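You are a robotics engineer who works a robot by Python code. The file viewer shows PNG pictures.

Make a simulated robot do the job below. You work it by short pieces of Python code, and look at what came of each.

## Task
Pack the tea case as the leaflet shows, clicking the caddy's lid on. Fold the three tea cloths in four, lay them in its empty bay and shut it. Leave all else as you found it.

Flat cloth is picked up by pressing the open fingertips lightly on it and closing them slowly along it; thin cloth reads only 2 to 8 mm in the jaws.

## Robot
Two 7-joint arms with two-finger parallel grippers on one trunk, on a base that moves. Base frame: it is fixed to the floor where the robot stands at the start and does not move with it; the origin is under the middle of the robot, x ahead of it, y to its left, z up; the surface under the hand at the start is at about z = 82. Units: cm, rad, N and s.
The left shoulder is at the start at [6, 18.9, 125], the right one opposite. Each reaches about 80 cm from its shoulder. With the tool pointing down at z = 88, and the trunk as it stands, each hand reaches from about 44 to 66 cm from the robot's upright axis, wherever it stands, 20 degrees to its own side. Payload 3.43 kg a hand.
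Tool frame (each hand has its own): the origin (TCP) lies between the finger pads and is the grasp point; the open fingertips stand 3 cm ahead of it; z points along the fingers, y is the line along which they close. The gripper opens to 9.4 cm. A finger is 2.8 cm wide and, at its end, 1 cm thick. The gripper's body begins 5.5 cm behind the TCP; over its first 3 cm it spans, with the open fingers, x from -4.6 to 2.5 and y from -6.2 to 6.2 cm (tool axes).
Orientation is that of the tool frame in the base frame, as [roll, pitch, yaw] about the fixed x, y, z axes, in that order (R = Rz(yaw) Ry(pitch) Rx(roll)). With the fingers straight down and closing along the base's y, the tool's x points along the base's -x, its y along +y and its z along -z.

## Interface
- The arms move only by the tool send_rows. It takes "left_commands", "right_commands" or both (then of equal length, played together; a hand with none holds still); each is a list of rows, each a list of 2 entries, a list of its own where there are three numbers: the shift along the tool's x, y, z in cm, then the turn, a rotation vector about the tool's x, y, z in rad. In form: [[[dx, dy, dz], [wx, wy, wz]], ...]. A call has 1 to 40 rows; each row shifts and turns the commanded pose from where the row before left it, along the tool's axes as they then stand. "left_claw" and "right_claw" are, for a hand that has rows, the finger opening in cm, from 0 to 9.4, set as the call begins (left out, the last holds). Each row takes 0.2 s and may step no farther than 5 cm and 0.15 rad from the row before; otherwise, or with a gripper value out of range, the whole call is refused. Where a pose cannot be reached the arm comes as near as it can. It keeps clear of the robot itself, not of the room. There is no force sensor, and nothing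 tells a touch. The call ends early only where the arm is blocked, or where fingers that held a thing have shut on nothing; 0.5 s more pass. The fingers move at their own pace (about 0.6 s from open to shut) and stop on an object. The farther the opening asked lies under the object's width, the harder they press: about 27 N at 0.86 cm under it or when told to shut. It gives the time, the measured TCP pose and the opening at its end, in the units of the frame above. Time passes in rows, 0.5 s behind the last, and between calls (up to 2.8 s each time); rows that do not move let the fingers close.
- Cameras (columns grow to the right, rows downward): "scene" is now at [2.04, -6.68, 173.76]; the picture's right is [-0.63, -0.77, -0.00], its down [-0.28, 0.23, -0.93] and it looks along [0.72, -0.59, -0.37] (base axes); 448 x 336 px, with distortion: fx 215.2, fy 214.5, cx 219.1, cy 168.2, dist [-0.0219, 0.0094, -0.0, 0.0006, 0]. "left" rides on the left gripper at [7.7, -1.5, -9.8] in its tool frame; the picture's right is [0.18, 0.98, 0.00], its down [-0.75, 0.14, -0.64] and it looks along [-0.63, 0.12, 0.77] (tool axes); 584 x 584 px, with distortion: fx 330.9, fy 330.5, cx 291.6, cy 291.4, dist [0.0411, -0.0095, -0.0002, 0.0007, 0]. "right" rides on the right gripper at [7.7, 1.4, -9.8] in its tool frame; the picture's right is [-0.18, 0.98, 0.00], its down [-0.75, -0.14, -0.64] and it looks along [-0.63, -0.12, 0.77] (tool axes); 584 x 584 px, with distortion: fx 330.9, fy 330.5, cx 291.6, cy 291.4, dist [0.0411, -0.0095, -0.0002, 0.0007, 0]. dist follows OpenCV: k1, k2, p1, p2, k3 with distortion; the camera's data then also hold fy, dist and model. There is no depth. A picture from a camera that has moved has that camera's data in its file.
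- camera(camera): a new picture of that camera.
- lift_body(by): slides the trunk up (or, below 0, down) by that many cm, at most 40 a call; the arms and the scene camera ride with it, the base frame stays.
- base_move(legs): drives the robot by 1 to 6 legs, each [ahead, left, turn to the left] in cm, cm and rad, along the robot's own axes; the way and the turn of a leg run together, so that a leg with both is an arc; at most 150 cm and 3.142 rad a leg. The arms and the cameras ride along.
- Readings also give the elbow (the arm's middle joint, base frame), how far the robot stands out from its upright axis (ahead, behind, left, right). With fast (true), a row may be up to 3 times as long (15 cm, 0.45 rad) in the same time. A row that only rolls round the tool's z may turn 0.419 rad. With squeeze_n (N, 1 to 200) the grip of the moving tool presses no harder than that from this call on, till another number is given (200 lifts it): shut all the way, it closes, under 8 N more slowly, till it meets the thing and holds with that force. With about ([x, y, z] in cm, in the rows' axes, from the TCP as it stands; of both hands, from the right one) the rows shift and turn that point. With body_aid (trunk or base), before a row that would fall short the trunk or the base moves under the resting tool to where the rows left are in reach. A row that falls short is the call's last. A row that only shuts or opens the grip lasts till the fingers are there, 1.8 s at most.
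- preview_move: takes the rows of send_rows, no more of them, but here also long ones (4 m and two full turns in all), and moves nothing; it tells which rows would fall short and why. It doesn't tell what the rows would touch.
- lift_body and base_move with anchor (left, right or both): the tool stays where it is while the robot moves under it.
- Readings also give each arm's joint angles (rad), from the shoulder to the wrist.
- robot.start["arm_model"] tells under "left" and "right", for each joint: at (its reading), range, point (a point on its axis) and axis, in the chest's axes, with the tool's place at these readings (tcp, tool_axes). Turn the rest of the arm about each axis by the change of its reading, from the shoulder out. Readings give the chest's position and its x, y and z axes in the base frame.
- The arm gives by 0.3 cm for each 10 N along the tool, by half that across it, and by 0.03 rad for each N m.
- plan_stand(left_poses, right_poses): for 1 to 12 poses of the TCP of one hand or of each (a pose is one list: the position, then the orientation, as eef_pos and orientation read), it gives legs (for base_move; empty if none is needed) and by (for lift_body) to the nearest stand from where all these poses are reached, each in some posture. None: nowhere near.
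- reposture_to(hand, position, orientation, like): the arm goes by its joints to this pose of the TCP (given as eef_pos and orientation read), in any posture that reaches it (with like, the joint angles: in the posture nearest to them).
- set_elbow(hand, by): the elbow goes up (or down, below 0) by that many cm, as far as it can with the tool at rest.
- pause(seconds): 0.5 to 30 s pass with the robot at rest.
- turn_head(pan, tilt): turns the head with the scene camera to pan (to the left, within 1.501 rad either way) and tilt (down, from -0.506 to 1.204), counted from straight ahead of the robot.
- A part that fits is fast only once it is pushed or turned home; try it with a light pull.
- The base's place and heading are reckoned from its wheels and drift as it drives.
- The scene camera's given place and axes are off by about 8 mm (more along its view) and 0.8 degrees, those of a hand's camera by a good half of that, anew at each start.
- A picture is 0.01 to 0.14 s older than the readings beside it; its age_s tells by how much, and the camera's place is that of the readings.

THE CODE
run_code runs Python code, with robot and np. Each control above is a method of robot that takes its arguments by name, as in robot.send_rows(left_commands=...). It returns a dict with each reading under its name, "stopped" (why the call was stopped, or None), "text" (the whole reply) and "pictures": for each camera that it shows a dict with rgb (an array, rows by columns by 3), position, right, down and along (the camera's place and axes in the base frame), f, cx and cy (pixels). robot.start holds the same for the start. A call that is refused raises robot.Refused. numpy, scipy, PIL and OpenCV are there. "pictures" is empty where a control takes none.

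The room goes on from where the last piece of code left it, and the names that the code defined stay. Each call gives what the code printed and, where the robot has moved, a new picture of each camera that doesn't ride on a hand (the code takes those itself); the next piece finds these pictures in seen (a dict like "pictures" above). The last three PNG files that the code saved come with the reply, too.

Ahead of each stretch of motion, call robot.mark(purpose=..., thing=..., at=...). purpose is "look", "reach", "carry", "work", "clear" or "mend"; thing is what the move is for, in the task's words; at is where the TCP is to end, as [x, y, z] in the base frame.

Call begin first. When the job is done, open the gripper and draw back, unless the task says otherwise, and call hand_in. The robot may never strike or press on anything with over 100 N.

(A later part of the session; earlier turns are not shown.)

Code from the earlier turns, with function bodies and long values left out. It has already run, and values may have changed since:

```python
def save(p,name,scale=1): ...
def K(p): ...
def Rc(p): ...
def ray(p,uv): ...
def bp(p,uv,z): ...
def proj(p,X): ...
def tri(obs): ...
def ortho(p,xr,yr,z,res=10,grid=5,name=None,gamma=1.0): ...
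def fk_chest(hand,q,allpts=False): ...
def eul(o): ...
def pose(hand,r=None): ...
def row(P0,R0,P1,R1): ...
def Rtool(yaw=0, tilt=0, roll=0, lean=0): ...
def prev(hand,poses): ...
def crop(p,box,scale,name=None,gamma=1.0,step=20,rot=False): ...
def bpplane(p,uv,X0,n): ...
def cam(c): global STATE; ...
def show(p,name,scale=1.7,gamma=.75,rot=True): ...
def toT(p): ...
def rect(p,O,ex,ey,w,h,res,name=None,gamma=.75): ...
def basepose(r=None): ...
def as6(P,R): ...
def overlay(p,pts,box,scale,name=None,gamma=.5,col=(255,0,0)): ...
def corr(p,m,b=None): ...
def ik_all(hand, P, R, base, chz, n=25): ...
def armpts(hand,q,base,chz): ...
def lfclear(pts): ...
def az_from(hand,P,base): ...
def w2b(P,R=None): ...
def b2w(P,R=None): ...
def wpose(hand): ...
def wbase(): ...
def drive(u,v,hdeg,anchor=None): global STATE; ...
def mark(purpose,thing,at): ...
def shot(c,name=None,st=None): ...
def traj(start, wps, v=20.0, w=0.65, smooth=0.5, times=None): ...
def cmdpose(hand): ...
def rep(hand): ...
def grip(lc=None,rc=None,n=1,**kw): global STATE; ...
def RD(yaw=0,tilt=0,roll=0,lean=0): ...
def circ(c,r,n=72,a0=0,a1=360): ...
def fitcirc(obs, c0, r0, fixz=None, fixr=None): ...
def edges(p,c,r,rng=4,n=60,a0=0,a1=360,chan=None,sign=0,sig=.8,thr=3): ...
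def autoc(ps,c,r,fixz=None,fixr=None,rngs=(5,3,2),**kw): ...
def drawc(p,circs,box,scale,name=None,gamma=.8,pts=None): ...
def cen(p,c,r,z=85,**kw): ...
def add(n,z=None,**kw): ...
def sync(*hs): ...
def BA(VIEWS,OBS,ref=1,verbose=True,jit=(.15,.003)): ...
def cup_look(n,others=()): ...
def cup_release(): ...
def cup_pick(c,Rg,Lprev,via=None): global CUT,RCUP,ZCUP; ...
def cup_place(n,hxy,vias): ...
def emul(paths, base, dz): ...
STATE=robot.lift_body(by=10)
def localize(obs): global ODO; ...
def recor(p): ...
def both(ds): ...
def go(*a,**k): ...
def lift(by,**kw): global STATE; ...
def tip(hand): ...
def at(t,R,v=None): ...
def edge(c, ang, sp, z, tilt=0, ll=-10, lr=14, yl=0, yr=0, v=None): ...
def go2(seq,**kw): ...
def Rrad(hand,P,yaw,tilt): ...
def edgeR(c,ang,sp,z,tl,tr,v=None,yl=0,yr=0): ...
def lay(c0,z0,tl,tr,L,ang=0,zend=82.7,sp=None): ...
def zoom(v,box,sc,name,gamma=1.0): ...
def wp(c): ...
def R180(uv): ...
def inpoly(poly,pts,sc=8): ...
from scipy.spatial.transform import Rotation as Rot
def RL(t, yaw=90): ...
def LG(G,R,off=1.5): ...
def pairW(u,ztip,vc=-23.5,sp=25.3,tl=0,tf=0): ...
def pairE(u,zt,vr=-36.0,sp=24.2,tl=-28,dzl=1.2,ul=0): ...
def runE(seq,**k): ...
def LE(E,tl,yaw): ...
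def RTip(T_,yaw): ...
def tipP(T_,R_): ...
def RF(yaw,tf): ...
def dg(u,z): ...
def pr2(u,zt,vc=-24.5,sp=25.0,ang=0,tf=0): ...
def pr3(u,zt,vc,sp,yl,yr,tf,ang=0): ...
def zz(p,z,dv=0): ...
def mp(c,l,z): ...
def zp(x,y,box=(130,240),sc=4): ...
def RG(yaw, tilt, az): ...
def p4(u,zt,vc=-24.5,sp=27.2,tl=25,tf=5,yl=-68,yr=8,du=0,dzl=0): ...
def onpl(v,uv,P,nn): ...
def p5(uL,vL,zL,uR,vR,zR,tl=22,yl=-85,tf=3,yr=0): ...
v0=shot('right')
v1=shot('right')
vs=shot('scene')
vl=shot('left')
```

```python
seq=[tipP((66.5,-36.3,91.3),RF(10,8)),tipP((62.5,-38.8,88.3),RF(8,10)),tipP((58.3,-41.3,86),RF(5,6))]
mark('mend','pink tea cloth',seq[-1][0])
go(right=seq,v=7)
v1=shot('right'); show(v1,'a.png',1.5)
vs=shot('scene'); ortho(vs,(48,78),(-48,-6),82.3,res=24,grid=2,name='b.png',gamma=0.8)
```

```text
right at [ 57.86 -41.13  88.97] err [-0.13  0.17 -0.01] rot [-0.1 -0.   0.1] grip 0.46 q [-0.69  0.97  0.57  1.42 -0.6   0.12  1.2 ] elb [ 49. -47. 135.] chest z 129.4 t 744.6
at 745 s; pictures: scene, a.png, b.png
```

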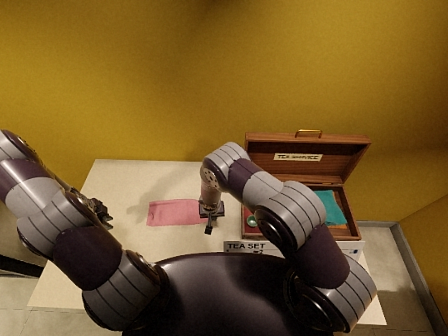

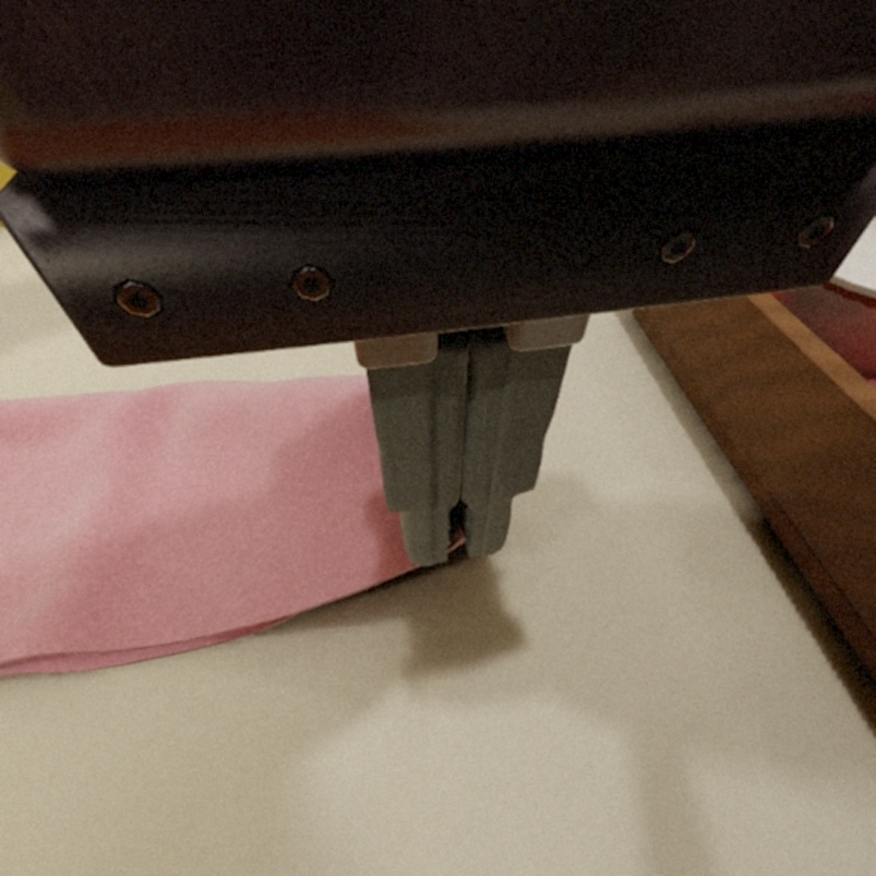

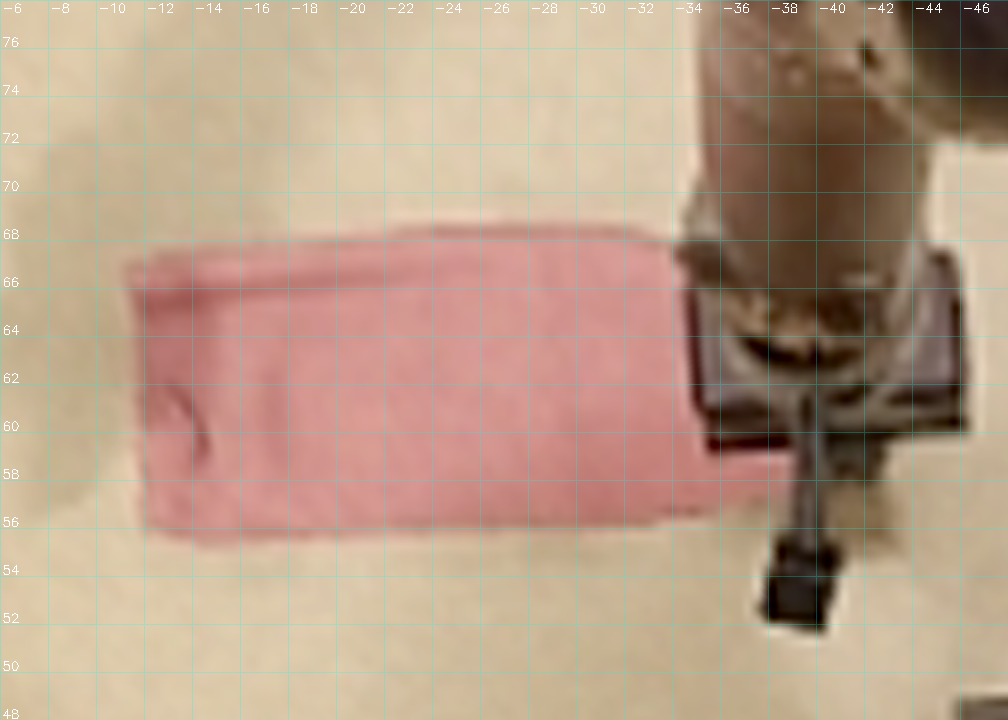

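```python
for p in [(368,376),(270,382),(190,382),(0,402)]: print([np.round(bp(v1,R180((p[0]/1.5,p[1]/1.5)),z),1) for z in (82.5,83.5,85)])
mark('clear','pink tea cloth',(59,-35,94))
go(right=[tipP((57.6,-42.0,83.2),RD(4))],v=5)
go(right=[tipP((57.6,-42.7,83.2),RD(4))+(3,),tipP((57.7,-42.8,85.5),RD(4))+(6,),tipP((58,-41,89),RD(4))+(10,),tipP((59,-35,91),RD(3))+(14,)],rc=3.2,pre=1)
v1=shot('right'); show(v1,'a.png',1.5); ortho(v1,(52,74),(-48,-16),82.6,res=32,grid=2,name='c.png',gamma=0.9)
vs=shot('scene'); ortho(vs,(48,78),(-48,-6),82.3,res=24,grid=2,name='b.png',gamma=0.8)
```

```text
[array([ 70.1, -38.3,  82.5]), array([ 68.7, -38.4,  83.5]), array([ 66.7, -38.6,  85. ])]
[array([ 70.1, -33.5,  82.5]), array([ 68.7, -33.9,  83.5]), array([ 66.7, -34.6,  85. ])]
[array([ 70.5, -29.5,  82.5]), array([ 69.1, -30.2,  83.5]), array([ 67. , -31.3,  85. ])]
[array([ 69.7, -21.1,  82.5]), array([ 68.4, -22.3,  83.5]), array([ 66.4, -24.2,  85. ])]
right at [ 57.5  -41.82  86.18] err [-0.1   0.18 -0.02] rot [-0.  -0.1 -0.2] grip 0.46 q [-0.65  1.24  0.2   1.56 -0.01  0.13  0.59] elb [ 52. -46. 133.] chest z 129.4 t 746.2
right at [ 58.88 -34.82  93.99] err [-0.12  0.18 -0.01] rot [-0.2 -0.1  0.2] grip 3.17 q [-0.75  1.12  0.11  1.52 -0.01  0.39  0.71] elb [ 49. -44. 138.] chest z 129.4 t 749.1
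at 749 s; pictures: scene, a.png, c.png, b.png
```

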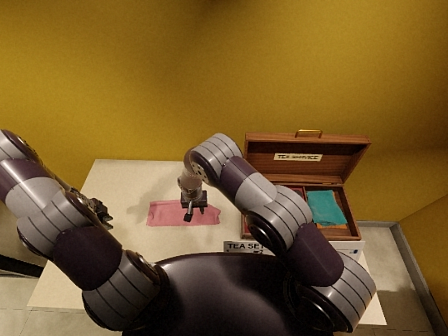

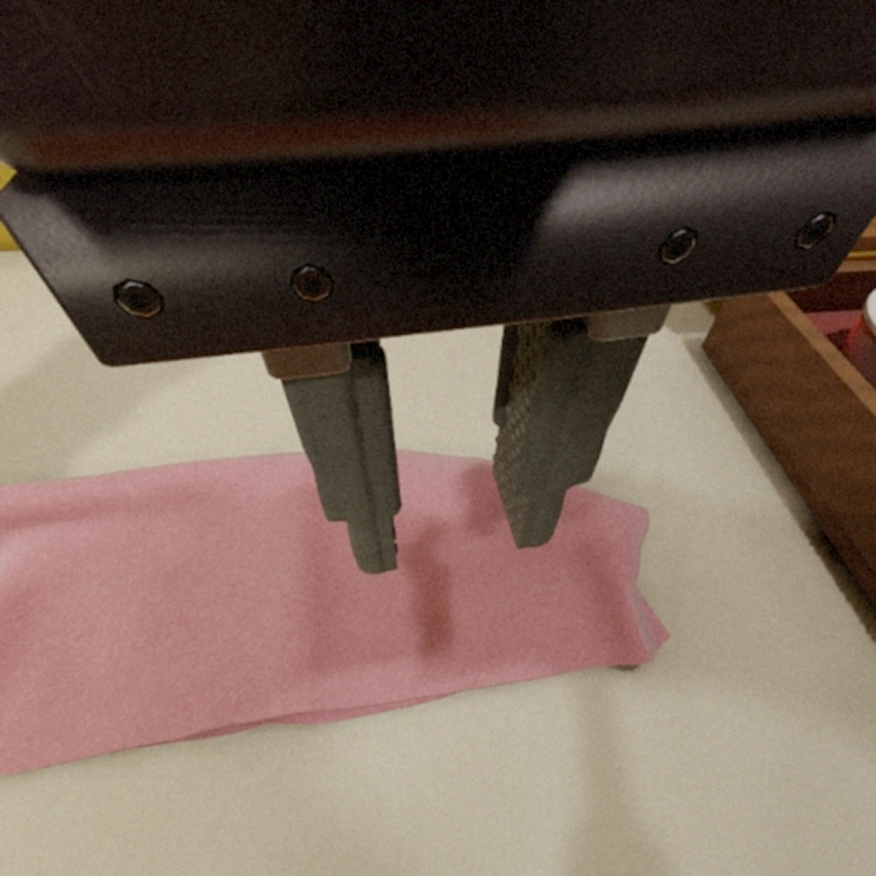

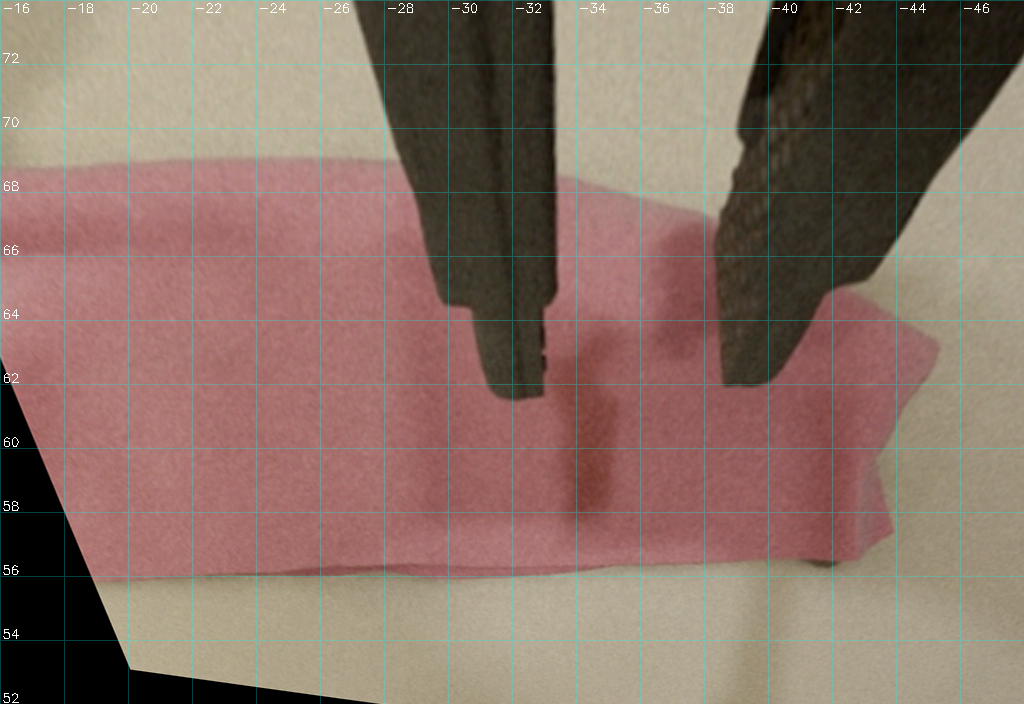

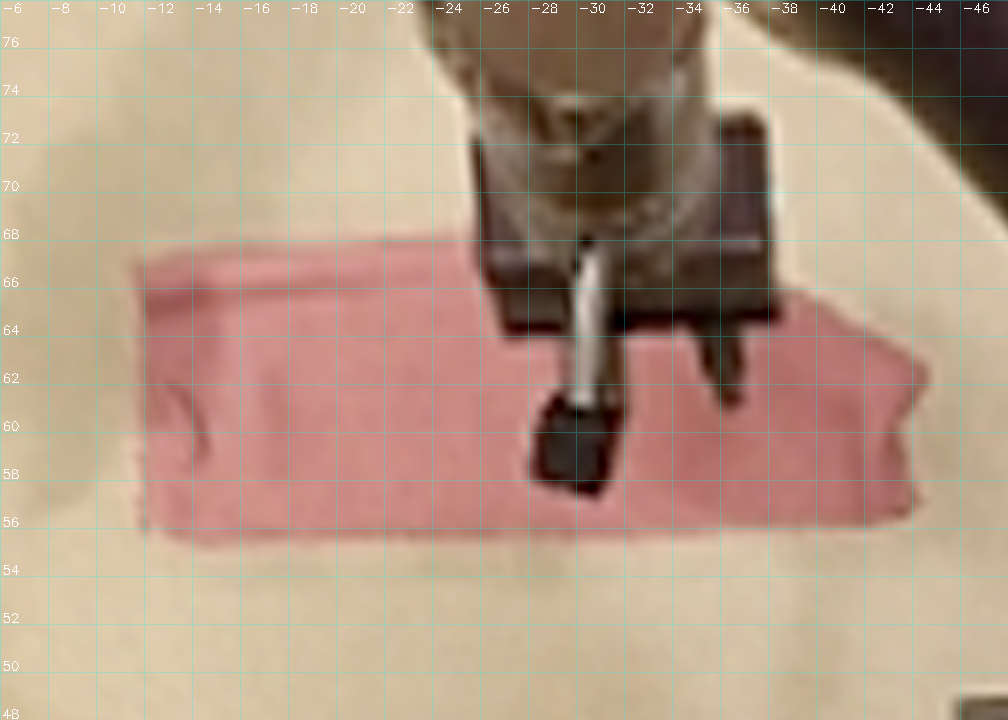

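```python
mark('mend','pink tea cloth',(57.5,-37.2,85.0))
go(right=[((57.5,-37.2,88),RD(2),10),((57.5,-37.2,86.6),RD(2),7),((57.5,-37.2,85.0),RD(2),4)],rc=3.8)
grip(rc=0,squeeze_n=7.5)
v1=shot('right'); zoom(v1,(160,260,460,480),3,'a.png',0.8)
```

```text
right at [ 57.43 -37.03  85.33] err [-0.07  0.17  0.33] rot [0.3 0.  0.2] grip 3.76 q [-0.74  1.32  0.17  1.41  0.02  0.24  0.68] elb [ 50. -44. 131.] chest z 129.41 t 751.1
right at [ 57.44 -36.94  85.33] err [-0.06  0.26  0.33] rot [-0.  -0.3 -0.2] grip 0.29 q [-0.74  1.32  0.17  1.41 -0.01  0.24  0.72] elb [ 50. -44. 131.] chest z 129.39 t 753.9
at 754 s; pictures: scene, a.png
```

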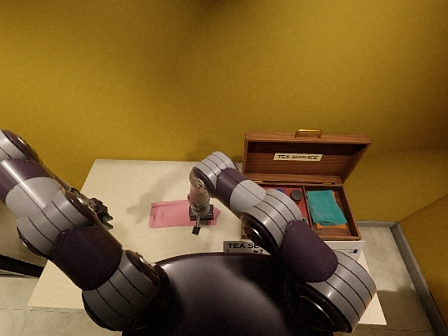

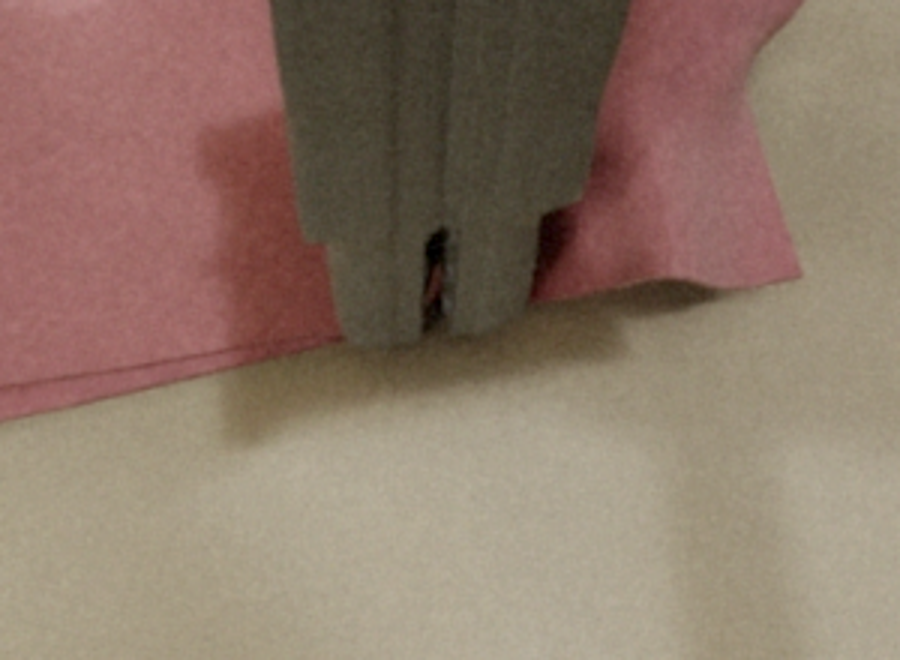

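```python
mark('mend','pink tea cloth',(58,-36.3,90))
go(right=[((57.5,-37.2,85.45),RD(2),2)],rc=0,hold=2,squeeze_n=40)
go(right=[((57.6,-37.0,87.5),RD(2),6),((58.2,-36.3,90.5),RD(2),8)])
v1=shot('right'); show(v1,'a.png',1.5)
```

```text
right at [ 57.37 -37.03  85.47] err [-0.13  0.17  0.02] rot [-0.2 -0.1 -0.2] grip 0.29 q [-0.74  1.31  0.17  1.42 -0.01  0.24  0.72] elb [ 50. -44. 132.] chest z 129.41 t 755.2
right at [ 58.13 -36.15  90.48] err [-0.07  0.15 -0.02] rot [-0.2 -0.1 -0.2] grip 0.29 q [-0.74  1.18  0.16  1.49 -0.01  0.31  0.72] elb [ 49. -44. 136.] chest z 129.42 t 756.9
at 757 s; pictures: scene, a.png
```

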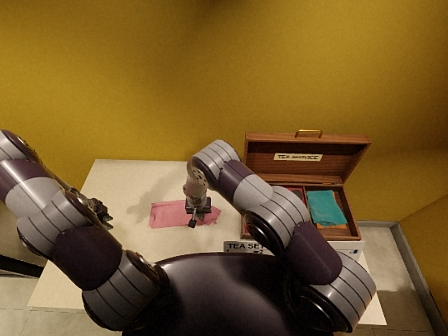

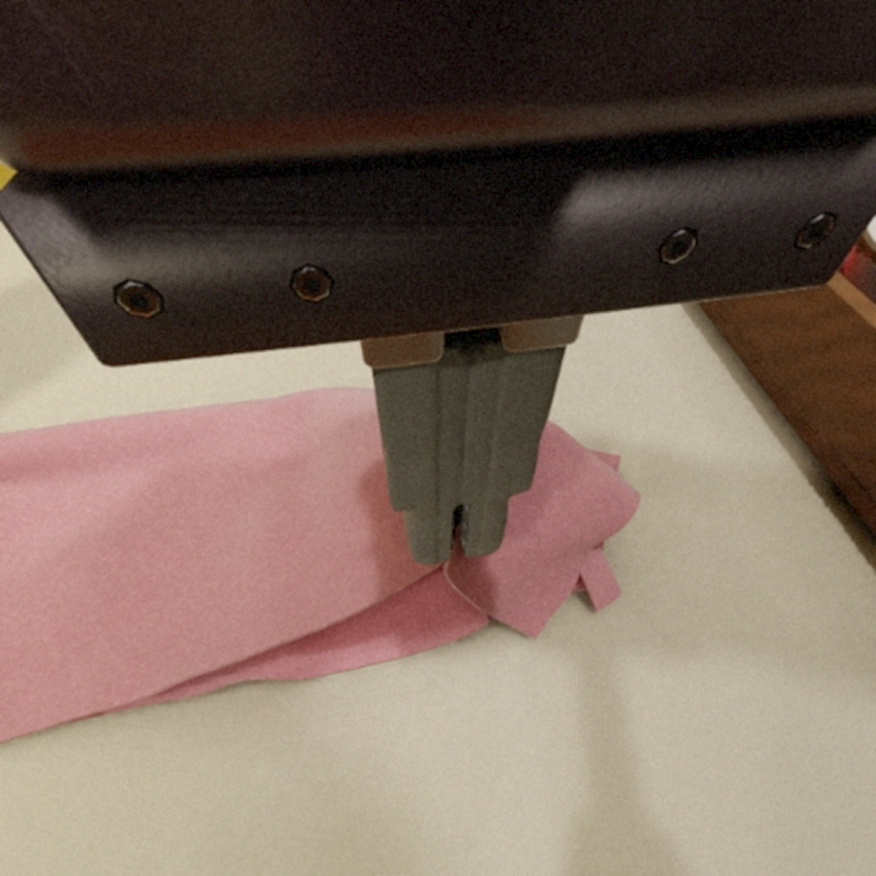

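```python
seq=[tipP((62,-35.8,91.5),RF(2,2)),tipP((67.5,-35.5,93.5),RF(2,6)),tipP((72.5,-36,92.5),RF(2,12))]
mark('mend','pink tea cloth',seq[-1][0])
go(right=seq,v=8)
v1=shot('right'); show(v1,'a.png',1.5)
vs=shot('scene'); ortho(vs,(48,82),(-50,-8),82.3,res=24,grid=2,name='b.png',gamma=0.8)
```

```text
right at [ 71.84 -35.82  95.33] err [-0.04  0.18 -0.1 ] rot [ 0.2 -0.1 -0.2] grip 0.29 q [-0.62  1.25  0.05  1.22 -0.27  0.46  0.82] elb [ 52. -47. 135.] chest z 129.42 t 760.1
at 760 s; pictures: scene, a.png, b.png
```

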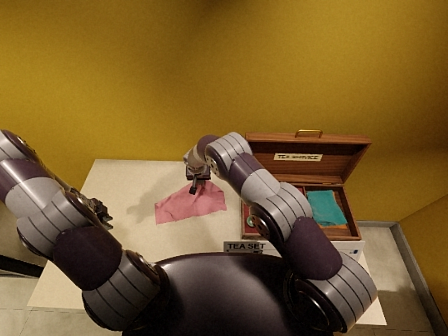

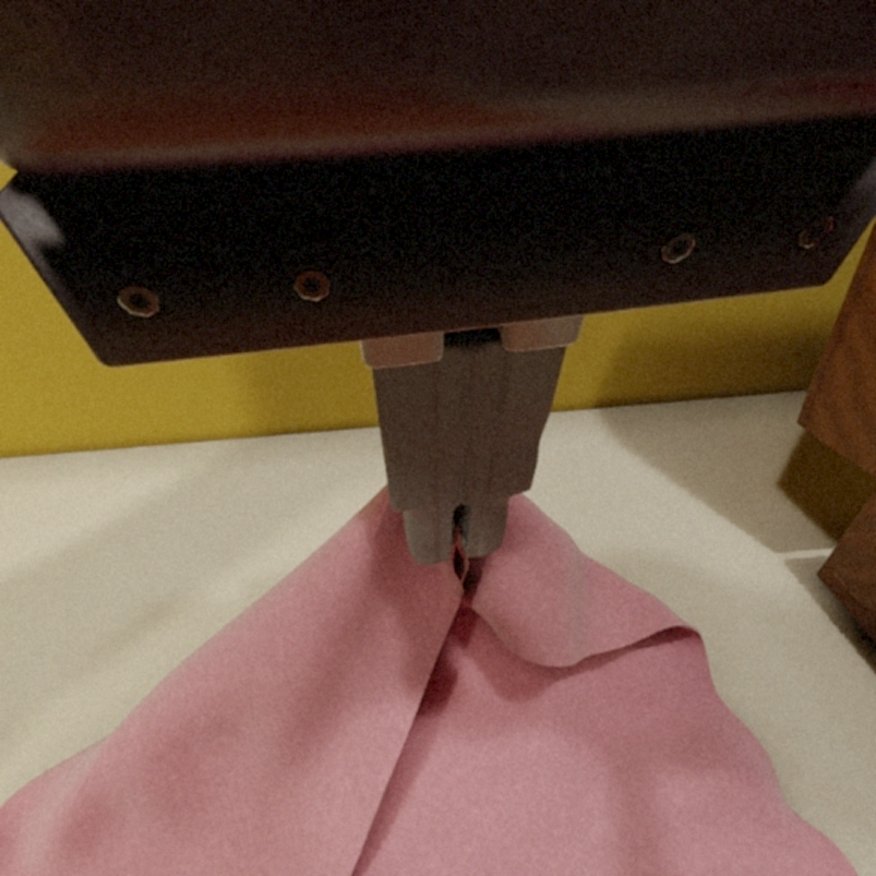

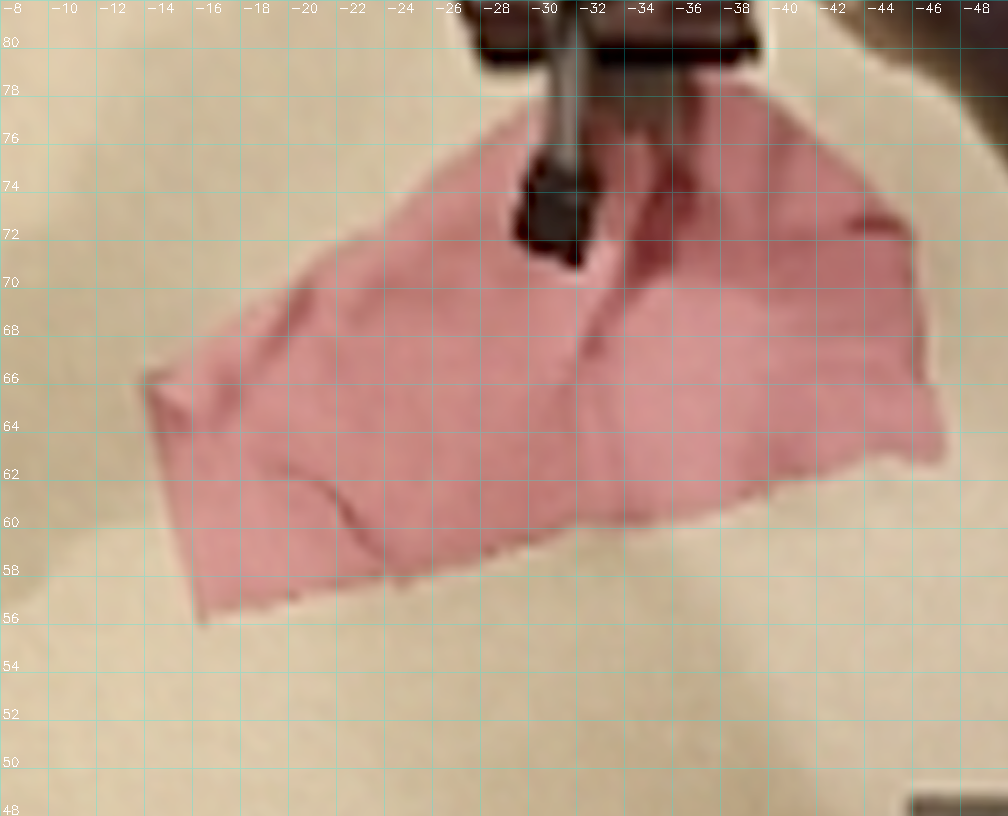

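```python
es=np.array([62.6-56,-47.3+16.3,0]);es/=np.linalg.norm(es);et=np.array([-es[1],es[0],0]);print(es,et)
C1=np.array([56.05,-16.3,0]);C4=np.array([62.6,-47.3,0])
PL=C1+2.5*es+1.6*et;PR=C4-2.5*es+1.6*et;print(PL,PR)
mark('clear','pink tea cloth',(74.5,-36,91))
go(right=[tipP((74.5,-36.5,88.5),RF(2,15))],v=8)
mark('mend','pink tea cloth',PR+[0,0,89])
go(left=[((53,-5,96.5),RD(-55)),((55.5,-11,94.5),RD(-20)),(PL+[0,0,89],RD(12))],right=[tipP((74,-37,92),RF(3,14))+(8,),tipP((68,-42,92),RF(8,6)),(PR+[0,0,89],RD(12))],lc=3.4,rc=3.4,pre=2,v=14,w=.8)
vl=shot('left'); v1=shot('right'); ortho(vl,(52,68),(-28,-10),82.4,res=50,grid=1,name='b.png',gamma=0.8); ortho(v1,(56,72),(-53,-35),82.4,res=50,grid=1,name='c.png',gamma=0.8)
vs=shot('scene'); ortho(vs,(48,82),(-50,-8),82.3,res=24,grid=2,name='a.png',gamma=0.8)
```

```text
[ 0.20823609 -0.97807859  0.        ] [0.97807859 0.20823609 0.        ]
[ 58.13551597 -18.41201874   0.        ] [ 63.64433553 -44.52162578   0.        ]
right at [ 73.72 -36.33  91.31] err [-0.01  0.17 -0.09] rot [-0.1  0.1 -0.2] grip 0.29 q [-0.6   1.38  0.05  1.08 -0.35  0.44  0.88] elb [ 53. -47. 131.] chest z 129.42 t 761.6
PREVIEW 14 rows: left hand would fall short: row 6, 7, 8 (row 6: joint 5 at its end (1 is at the shoulder); short by 0.9 cm and 0.087 rad; another posture of the arm reaches the last pose; with body_aid the robot looks for a place from which the rows are in reach)
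Traceback (most recent call last):
  File "code272", line 7, in <module>
    go(left=[((53,-5,96.5),RD(-55)),((55.5,-11,94.5),RD(-20)),(PL+[0,0,89],RD(12))],right=[tipP((74,-37,92),RF(3,14))+(8,),tipP((68,-42,92),RF(8,6)),(PR+[0,0,89],RD(12))],lc=3.4,rc=3.4,pre=2,v=14,w=.8)
    ~~^^^^^^^^^^^^^^^^^^^^^^^^^^^^^^^^^^^^^^^^^^^^^^^^^^^^^^^^^^^^^^^^^^^^^^^^^^^^^^^^^^^^^^^^^^^^^^^^^^^^^^^^^^^^^^^^^^^^^^^^^^^^^^^^^^^^^^^^^^^^^^^^^^^^^^^^^^^^^^^^^^^^^^^^^^^^^^^^^^^^^^^^^^^^^^^^^^^
  File "code81", line 5, in go
    if not ok and not k.get('dry'): raise Exception('move not completed')
                                    ^^^^^^^^^^^^^^^^^^^^^^^^^^^^^^^^^^^^^
Exception: move not completed
at 762 s; pictures: scene
```

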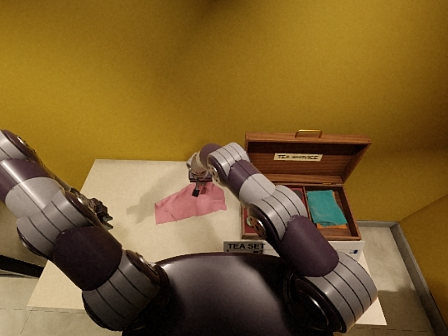

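```python
rr=[tipP((74,-37,92),RF(3,14))+(8,),tipP((68,-42,92),RF(8,6)),(PR+[0,0,89],RD(12))]
for az,t in [(-90,10),(-130,10),(-45,10),(180,8),(45,8)]:
    ll=[((53,-5,96),RG(-55,t,az)),((56,-12,93),RG(-20,t*.8,az)),(PL+[0,0,89],RD(12))]
    print(az,t,end=' '); go(left=ll+[(PL+[0,0,85],RD(12))],dry=True,v=14,w=.8)
```

```text
-90 10 PREVIEW 14 rows: every row is in reach
-130 10 PREVIEW 14 rows: left hand would fall short: row 3, 4, 5, 6, 7 (row 3: joint 5 at its end (1 is at the shoulder); short by 1.5 cm and 0.14 rad; another posture of the arm reaches the last pose; with body_aid the robot looks for a place from which the rows are in reach)
-45 10 PREVIEW 14 rows: every row is in reach
180 8 PREVIEW 14 rows: left hand would fall short: row 3, 4, 5, 6, 7, 8, 9, 10 (row 3: joint 5 at its end (1 is at the shoulder); short by 1.6 cm and 0.175 rad; another posture of the arm reaches the last pose; with body_aid the robot looks for a place from which the rows are in reach)
45 8 PREVIEW 14 rows: every row is in reach
at 762 s; pictures: scene
```

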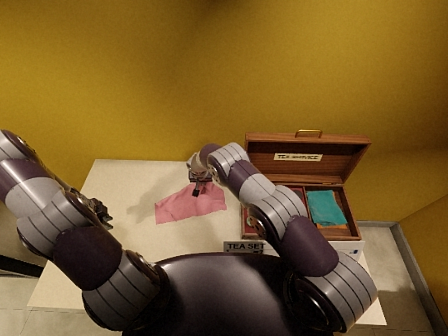

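```python
ll=[((53,-5,96),RG(-55,9,-45)),((56,-12,93),RG(-20,7,-45)),(PL+[0,0,89],RD(12))]
go(left=ll,right=rr,lc=3.4,rc=3.4,pre=2,v=14,w=.8)
vl=shot('left'); v1=shot('right'); ortho(vl,(52,68),(-28,-10),82.4,res=50,grid=1,name='b.png',gamma=0.8); ortho(v1,(56,72),(-53,-35),82.4,res=50,grid=1,name='c.png',gamma=0.8)
vs=shot('scene'); ortho(vs,(48,82),(-50,-8),82.3,res=24,grid=2,name='a.png',gamma=0.8)
```

```text
Traceback (most recent call last):
  File "code274", line 2, in <module>
    go(left=ll,right=rr,lc=3.4,rc=3.4,pre=2,v=14,w=.8)
    ~~^^^^^^^^^^^^^^^^^^^^^^^^^^^^^^^^^^^^^^^^^^^^^^^^
  File "code81", line 4, in go
    ok=_go(*a,**k)
  File "code19", line 78, in go
    STATE=robot.send_rows(**a,**kw)
Refused: row 7 steps farther than a row can; nothing moved
at 762 s; pictures: scene
```

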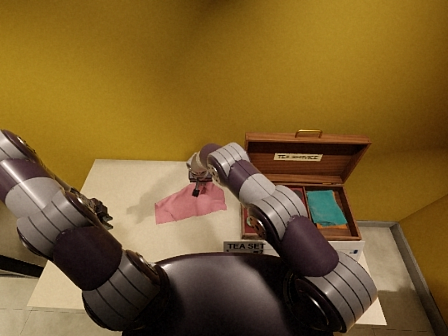

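```python
go(left=ll,right=rr,lc=3.4,rc=3.4,pre=2,v=14,w=.65)
vl=shot('left'); v1=shot('right'); ortho(vl,(52,68),(-28,-10),82.4,res=50,grid=1,name='b.png',gamma=0.8); ortho(v1,(56,72),(-53,-35),82.4,res=50,grid=1,name='c.png',gamma=0.8)
vs=shot('scene'); ortho(vs,(48,82),(-50,-8),82.3,res=24,grid=2,name='a.png',gamma=0.8)
```

```text
left at [ 58.03 -18.57  89.03] err [-0.1  -0.16  0.03] rot [-0.1  0.2  0. ] grip 3.39 q [ 0.27  0.95  0.53  1.67 -0.86 -0.    0.79] elb [ 55. -19. 137.] chest z 129.41 t 765.5
right at [ 63.56 -44.29  88.99] err [-0.09  0.23 -0.01] rot [-0.2 -0.2 -0.2] grip 3.39 q [-0.52  1.2   0.2   1.45 -0.02  0.29  0.33] elb [ 54. -50. 135.] chest z 129.41 t 765.5
at 766 s; pictures: scene, b.png, c.png, a.png
```

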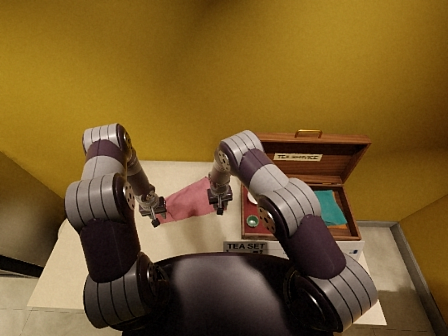

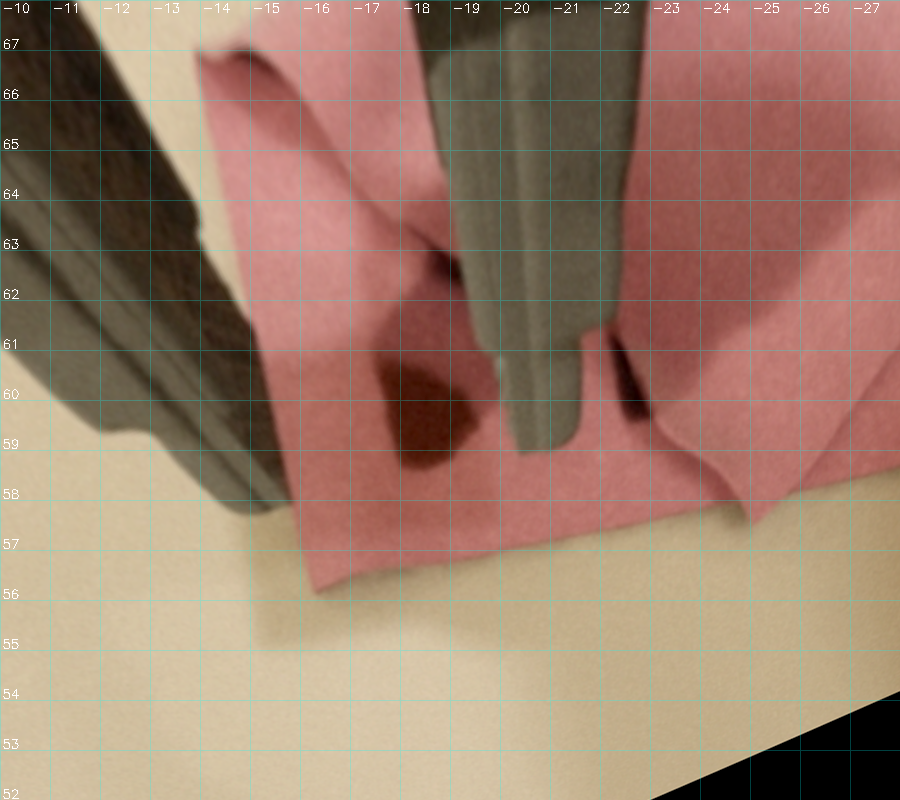

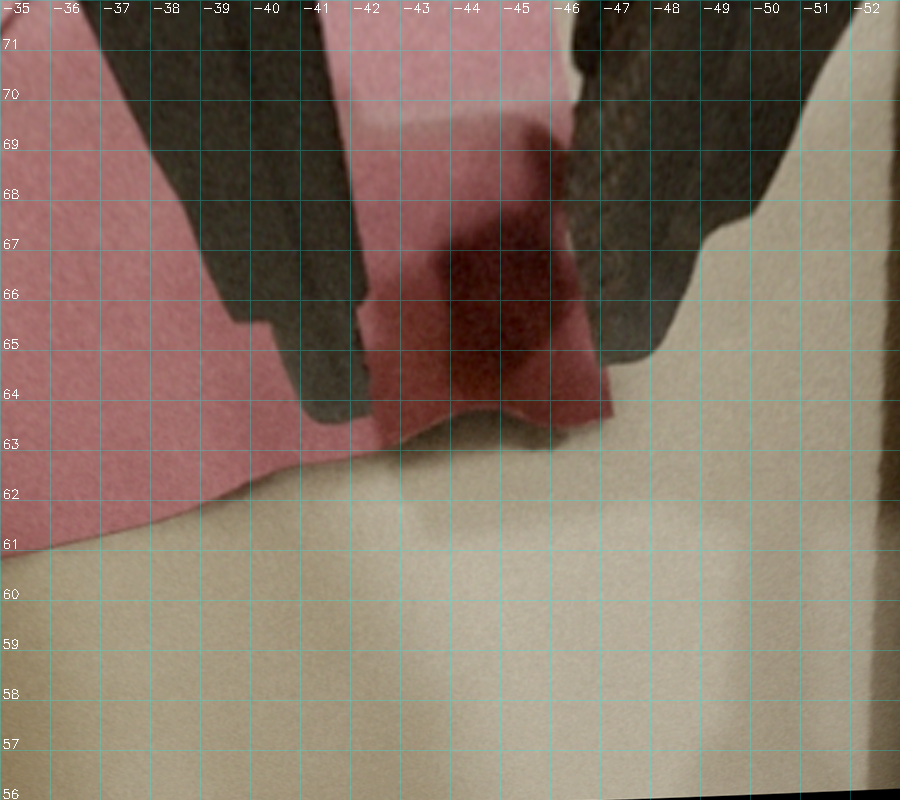

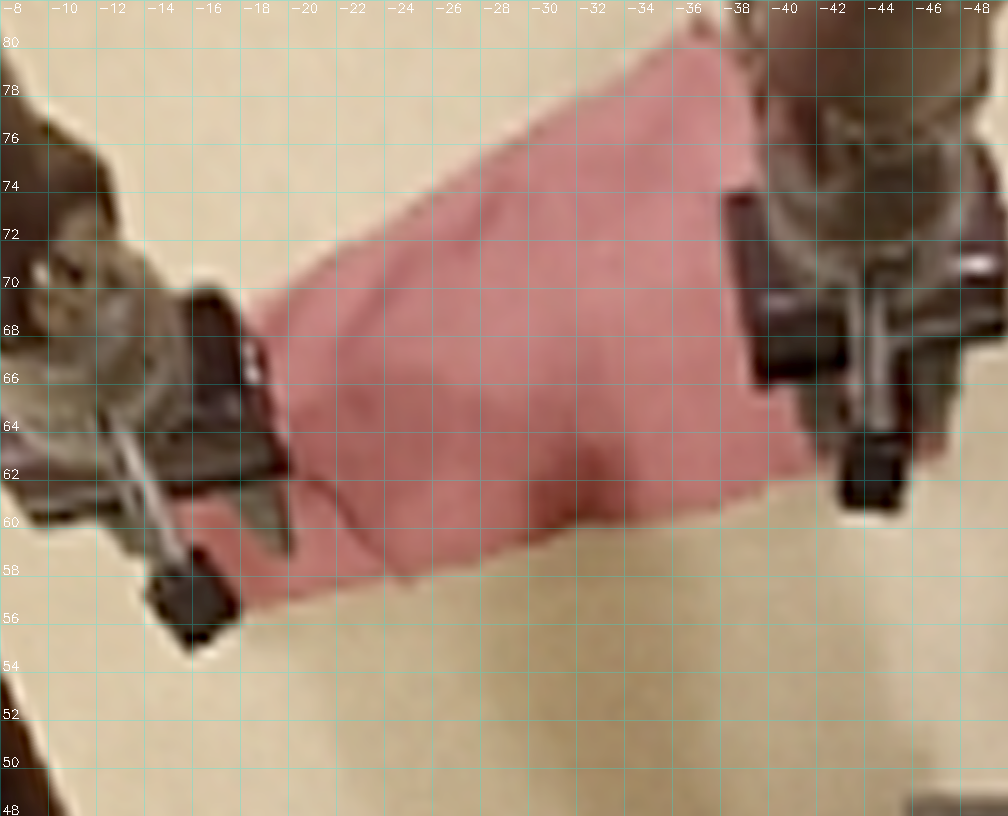

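```python
PL=np.array([58.25,-18.5,0]);PR=np.array([64.4,-44.6,0])
mark('mend','pink tea cloth',PR+[0,0,85])
go(right=[(PR+[0,0,86.6],RD(12),8),(PR+[0,0,84.95],RD(12),4)])
grip(rc=0,squeeze_n=7.5)
v1=shot('right'); zoom(v1,(160,260,460,480),3,'c.png',0.8)
if STATE['right_grip_width']>0.2:
    go(right=[(PR+[0,0,85.35],RD(12),2)],rc=0,hold=2,squeeze_n=40)
    go(right=[(PR-2.6*es+[0,0,87.5],RD(12),5)],left=[(PL+[0,0,87.2],RD(12),5)])
vl=shot('left'); ortho(vl,(52,68),(-28,-10),82.4,res=50,grid=1,name='b.png',gamma=0.8)
```

```text
right at [ 64.37 -44.42  85.24] err [-0.03  0.18  0.29] rot [-0.1 -0.2 -0.2] grip 3.37 q [-0.5   1.33  0.19  1.32 -0.01  0.3   0.3 ] elb [ 54. -50. 131.] chest z 129.41 t 767.3
right at [ 64.47 -44.37  85.26] err [0.07 0.23 0.31] rot [ 0.1 -0.3  0.1] grip 0.29 q [-0.5   1.33  0.19  1.32  0.    0.29  0.29] elb [ 54. -50. 131.] chest z 129.39 t 769.7
right at [ 64.34 -44.41  85.32] err [-0.06  0.19 -0.03] rot [ 0.1 -0.1  0.1] grip 0.29 q [-0.5   1.32  0.19  1.33  0.    0.29  0.29] elb [ 54. -50. 131.] chest z 129.41 t 771.0
left at [ 58.24 -18.7   87.21] err [-0.01 -0.2   0.01] rot [-0.1  0.1 -0.2] grip 3.39 q [ 0.27  0.99  0.57  1.58 -0.85 -0.    0.79] elb [ 55. -20. 135.] chest z 129.42 t 772.7
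right at [ 63.81 -41.85  87.45] err [-0.05  0.21 -0.05] rot [ 0.1 -0.1  0.1] grip 0.29 q [-0.56  1.27  0.18  1.35  0.    0.33  0.35] elb [ 53. -49. 132.] chest z 129.42 t 772.7
at 773 s; pictures: scene, c.png, b.png
```

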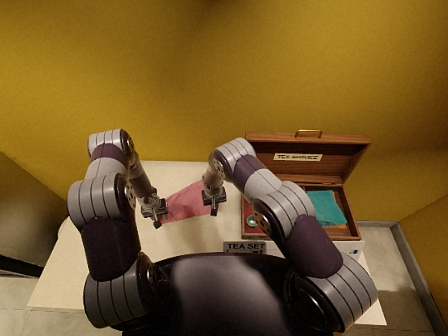

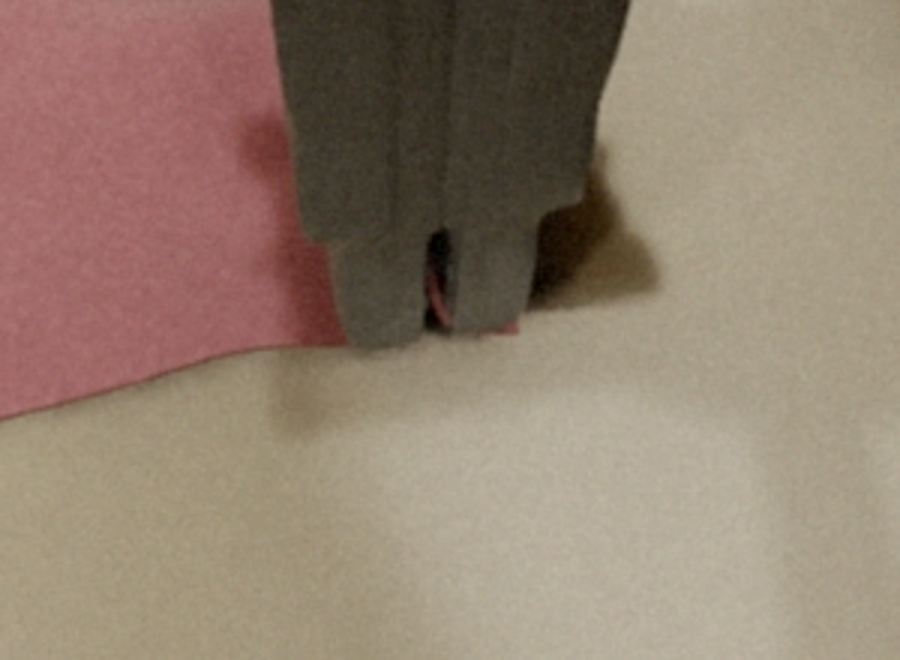

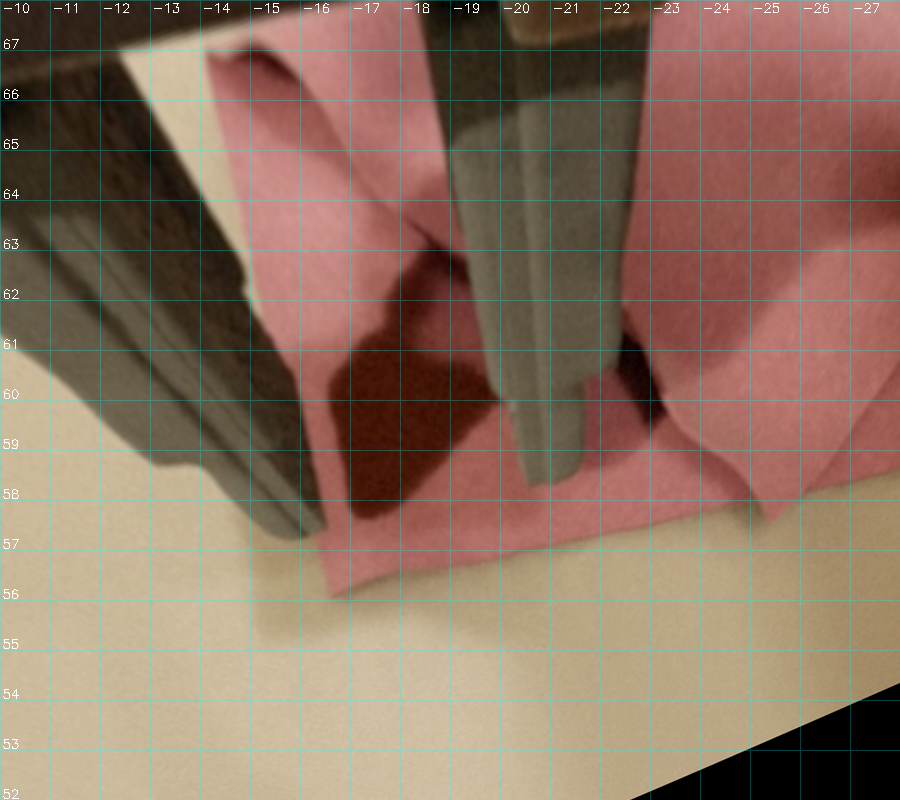

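```python
PL=np.array([58.3,-18.7,0])
mark('mend','pink tea cloth',PL+[0,0,85])
go(left=[(PL+[0,0,84.95],RD(12),4)])
grip(lc=0,squeeze_n=7.5)
vl=shot('left'); zoom(vl,(140,260,440,480),3,'b.png',0.8)
```

```text
left at [ 58.18 -18.81  85.31] err [-0.12 -0.11  0.36] rot [ 0.   0.1 -0.1] grip 3.41 q [ 0.26  1.02  0.63  1.49 -0.84  0.    0.79] elb [ 55. -20. 133.] chest z 129.42 t 774.1
left at [ 58.24 -18.85  85.31] err [-0.06 -0.15  0.36] rot [ 0.   0.1 -0.3] grip 0.29 q [ 0.26  1.02  0.62  1.49 -0.84  0.    0.78] elb [ 55. -20. 133.] chest z 129.4 t 777.0
at 777 s; pictures: scene, b.png
```

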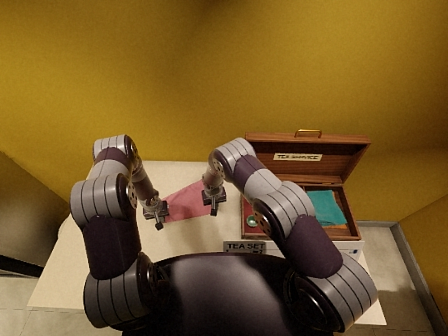

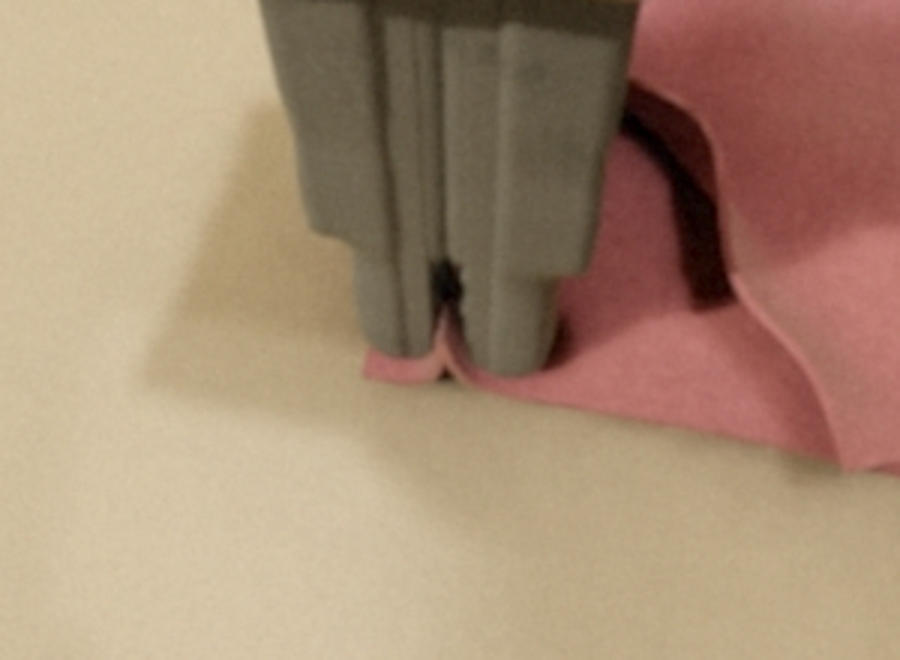

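```python
def p6(u,zt,vc=-26,sp=24.4,tl=0,tf=0,ang=0,du=0):
    d_=np.array([-np.sin(np.radians(ang)),np.cos(np.radians(ang)),0]); c_=np.array([u,vc,zt])
    RLl=Rot.from_euler('y',-tf,degrees=True).as_matrix()@RG(ang,tl,-70)
    return tipP(c_+d_*sp/2+[du,0,0],RLl),tipP(c_-d_*sp/2,RF(ang,tf))
seq=[p6(61,89,-30.2,24,2,0,12),p6(60.5,98,-29,24.3,6,0,8),p6(58,106,-27.5,24.4,10,0,3),p6(51.5,110.3,-26,24.4,16,0,0)]
seq2=[p6(50.3,106.3,tl=14),p6(55,101,tl=10),p6(60.5,95.8,tl=6),p6(65,91.8,tl=3),p6(66,89.5)]
runE(seq+seq2,dry=True,v=13,w=.5)
go(left=[(PL+[0,0,85.4],RD(12),2)],lc=0,hold=2,squeeze_n=40)
mark('mend','pink tea cloth',seq[-1][1][0])
runE(seq,v=13,w=.5)
vl=shot('left'); show(vl,'a.png',1.5)
v1=shot('right'); show(v1,'c.png',1.5)
vs=shot('scene'); crop(vs,(100,160,240,270),7,'b.png',0.8)
```

```text
PREVIEW 26 rows: every row is in reach
left at [ 58.21 -18.84  85.45] err [-0.09 -0.14  0.05] rot [-0.1  0.1 -0.3] grip 0.24 q [ 0.26  1.02  0.63  1.5  -0.84  0.    0.78] elb [ 55. -20. 133.] chest z 129.38 t 778.3
left at [ 51.2  -13.14 113.18] err [-0.02 -0.11 -0.  ] rot [-0.   0.2 -0.4] grip 0.24 q [ 0.71  0.57 -0.27  2.46 -2.62 -0.54  1.96] elb [ 39. -17. 157.] chest z 129.46 t 782.1
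right at [ 51.39 -38.   113.25] err [-0.11  0.2  -0.05] rot [ 0.1 -0.2  0.1] grip 0.29 q [-0.83  0.45  0.17  1.96 -0.    0.56  0.83] elb [ 39. -51. 155.] chest z 129.46 t 782.1
at 785 s; pictures: scene, a.png, c.png, b.png
```

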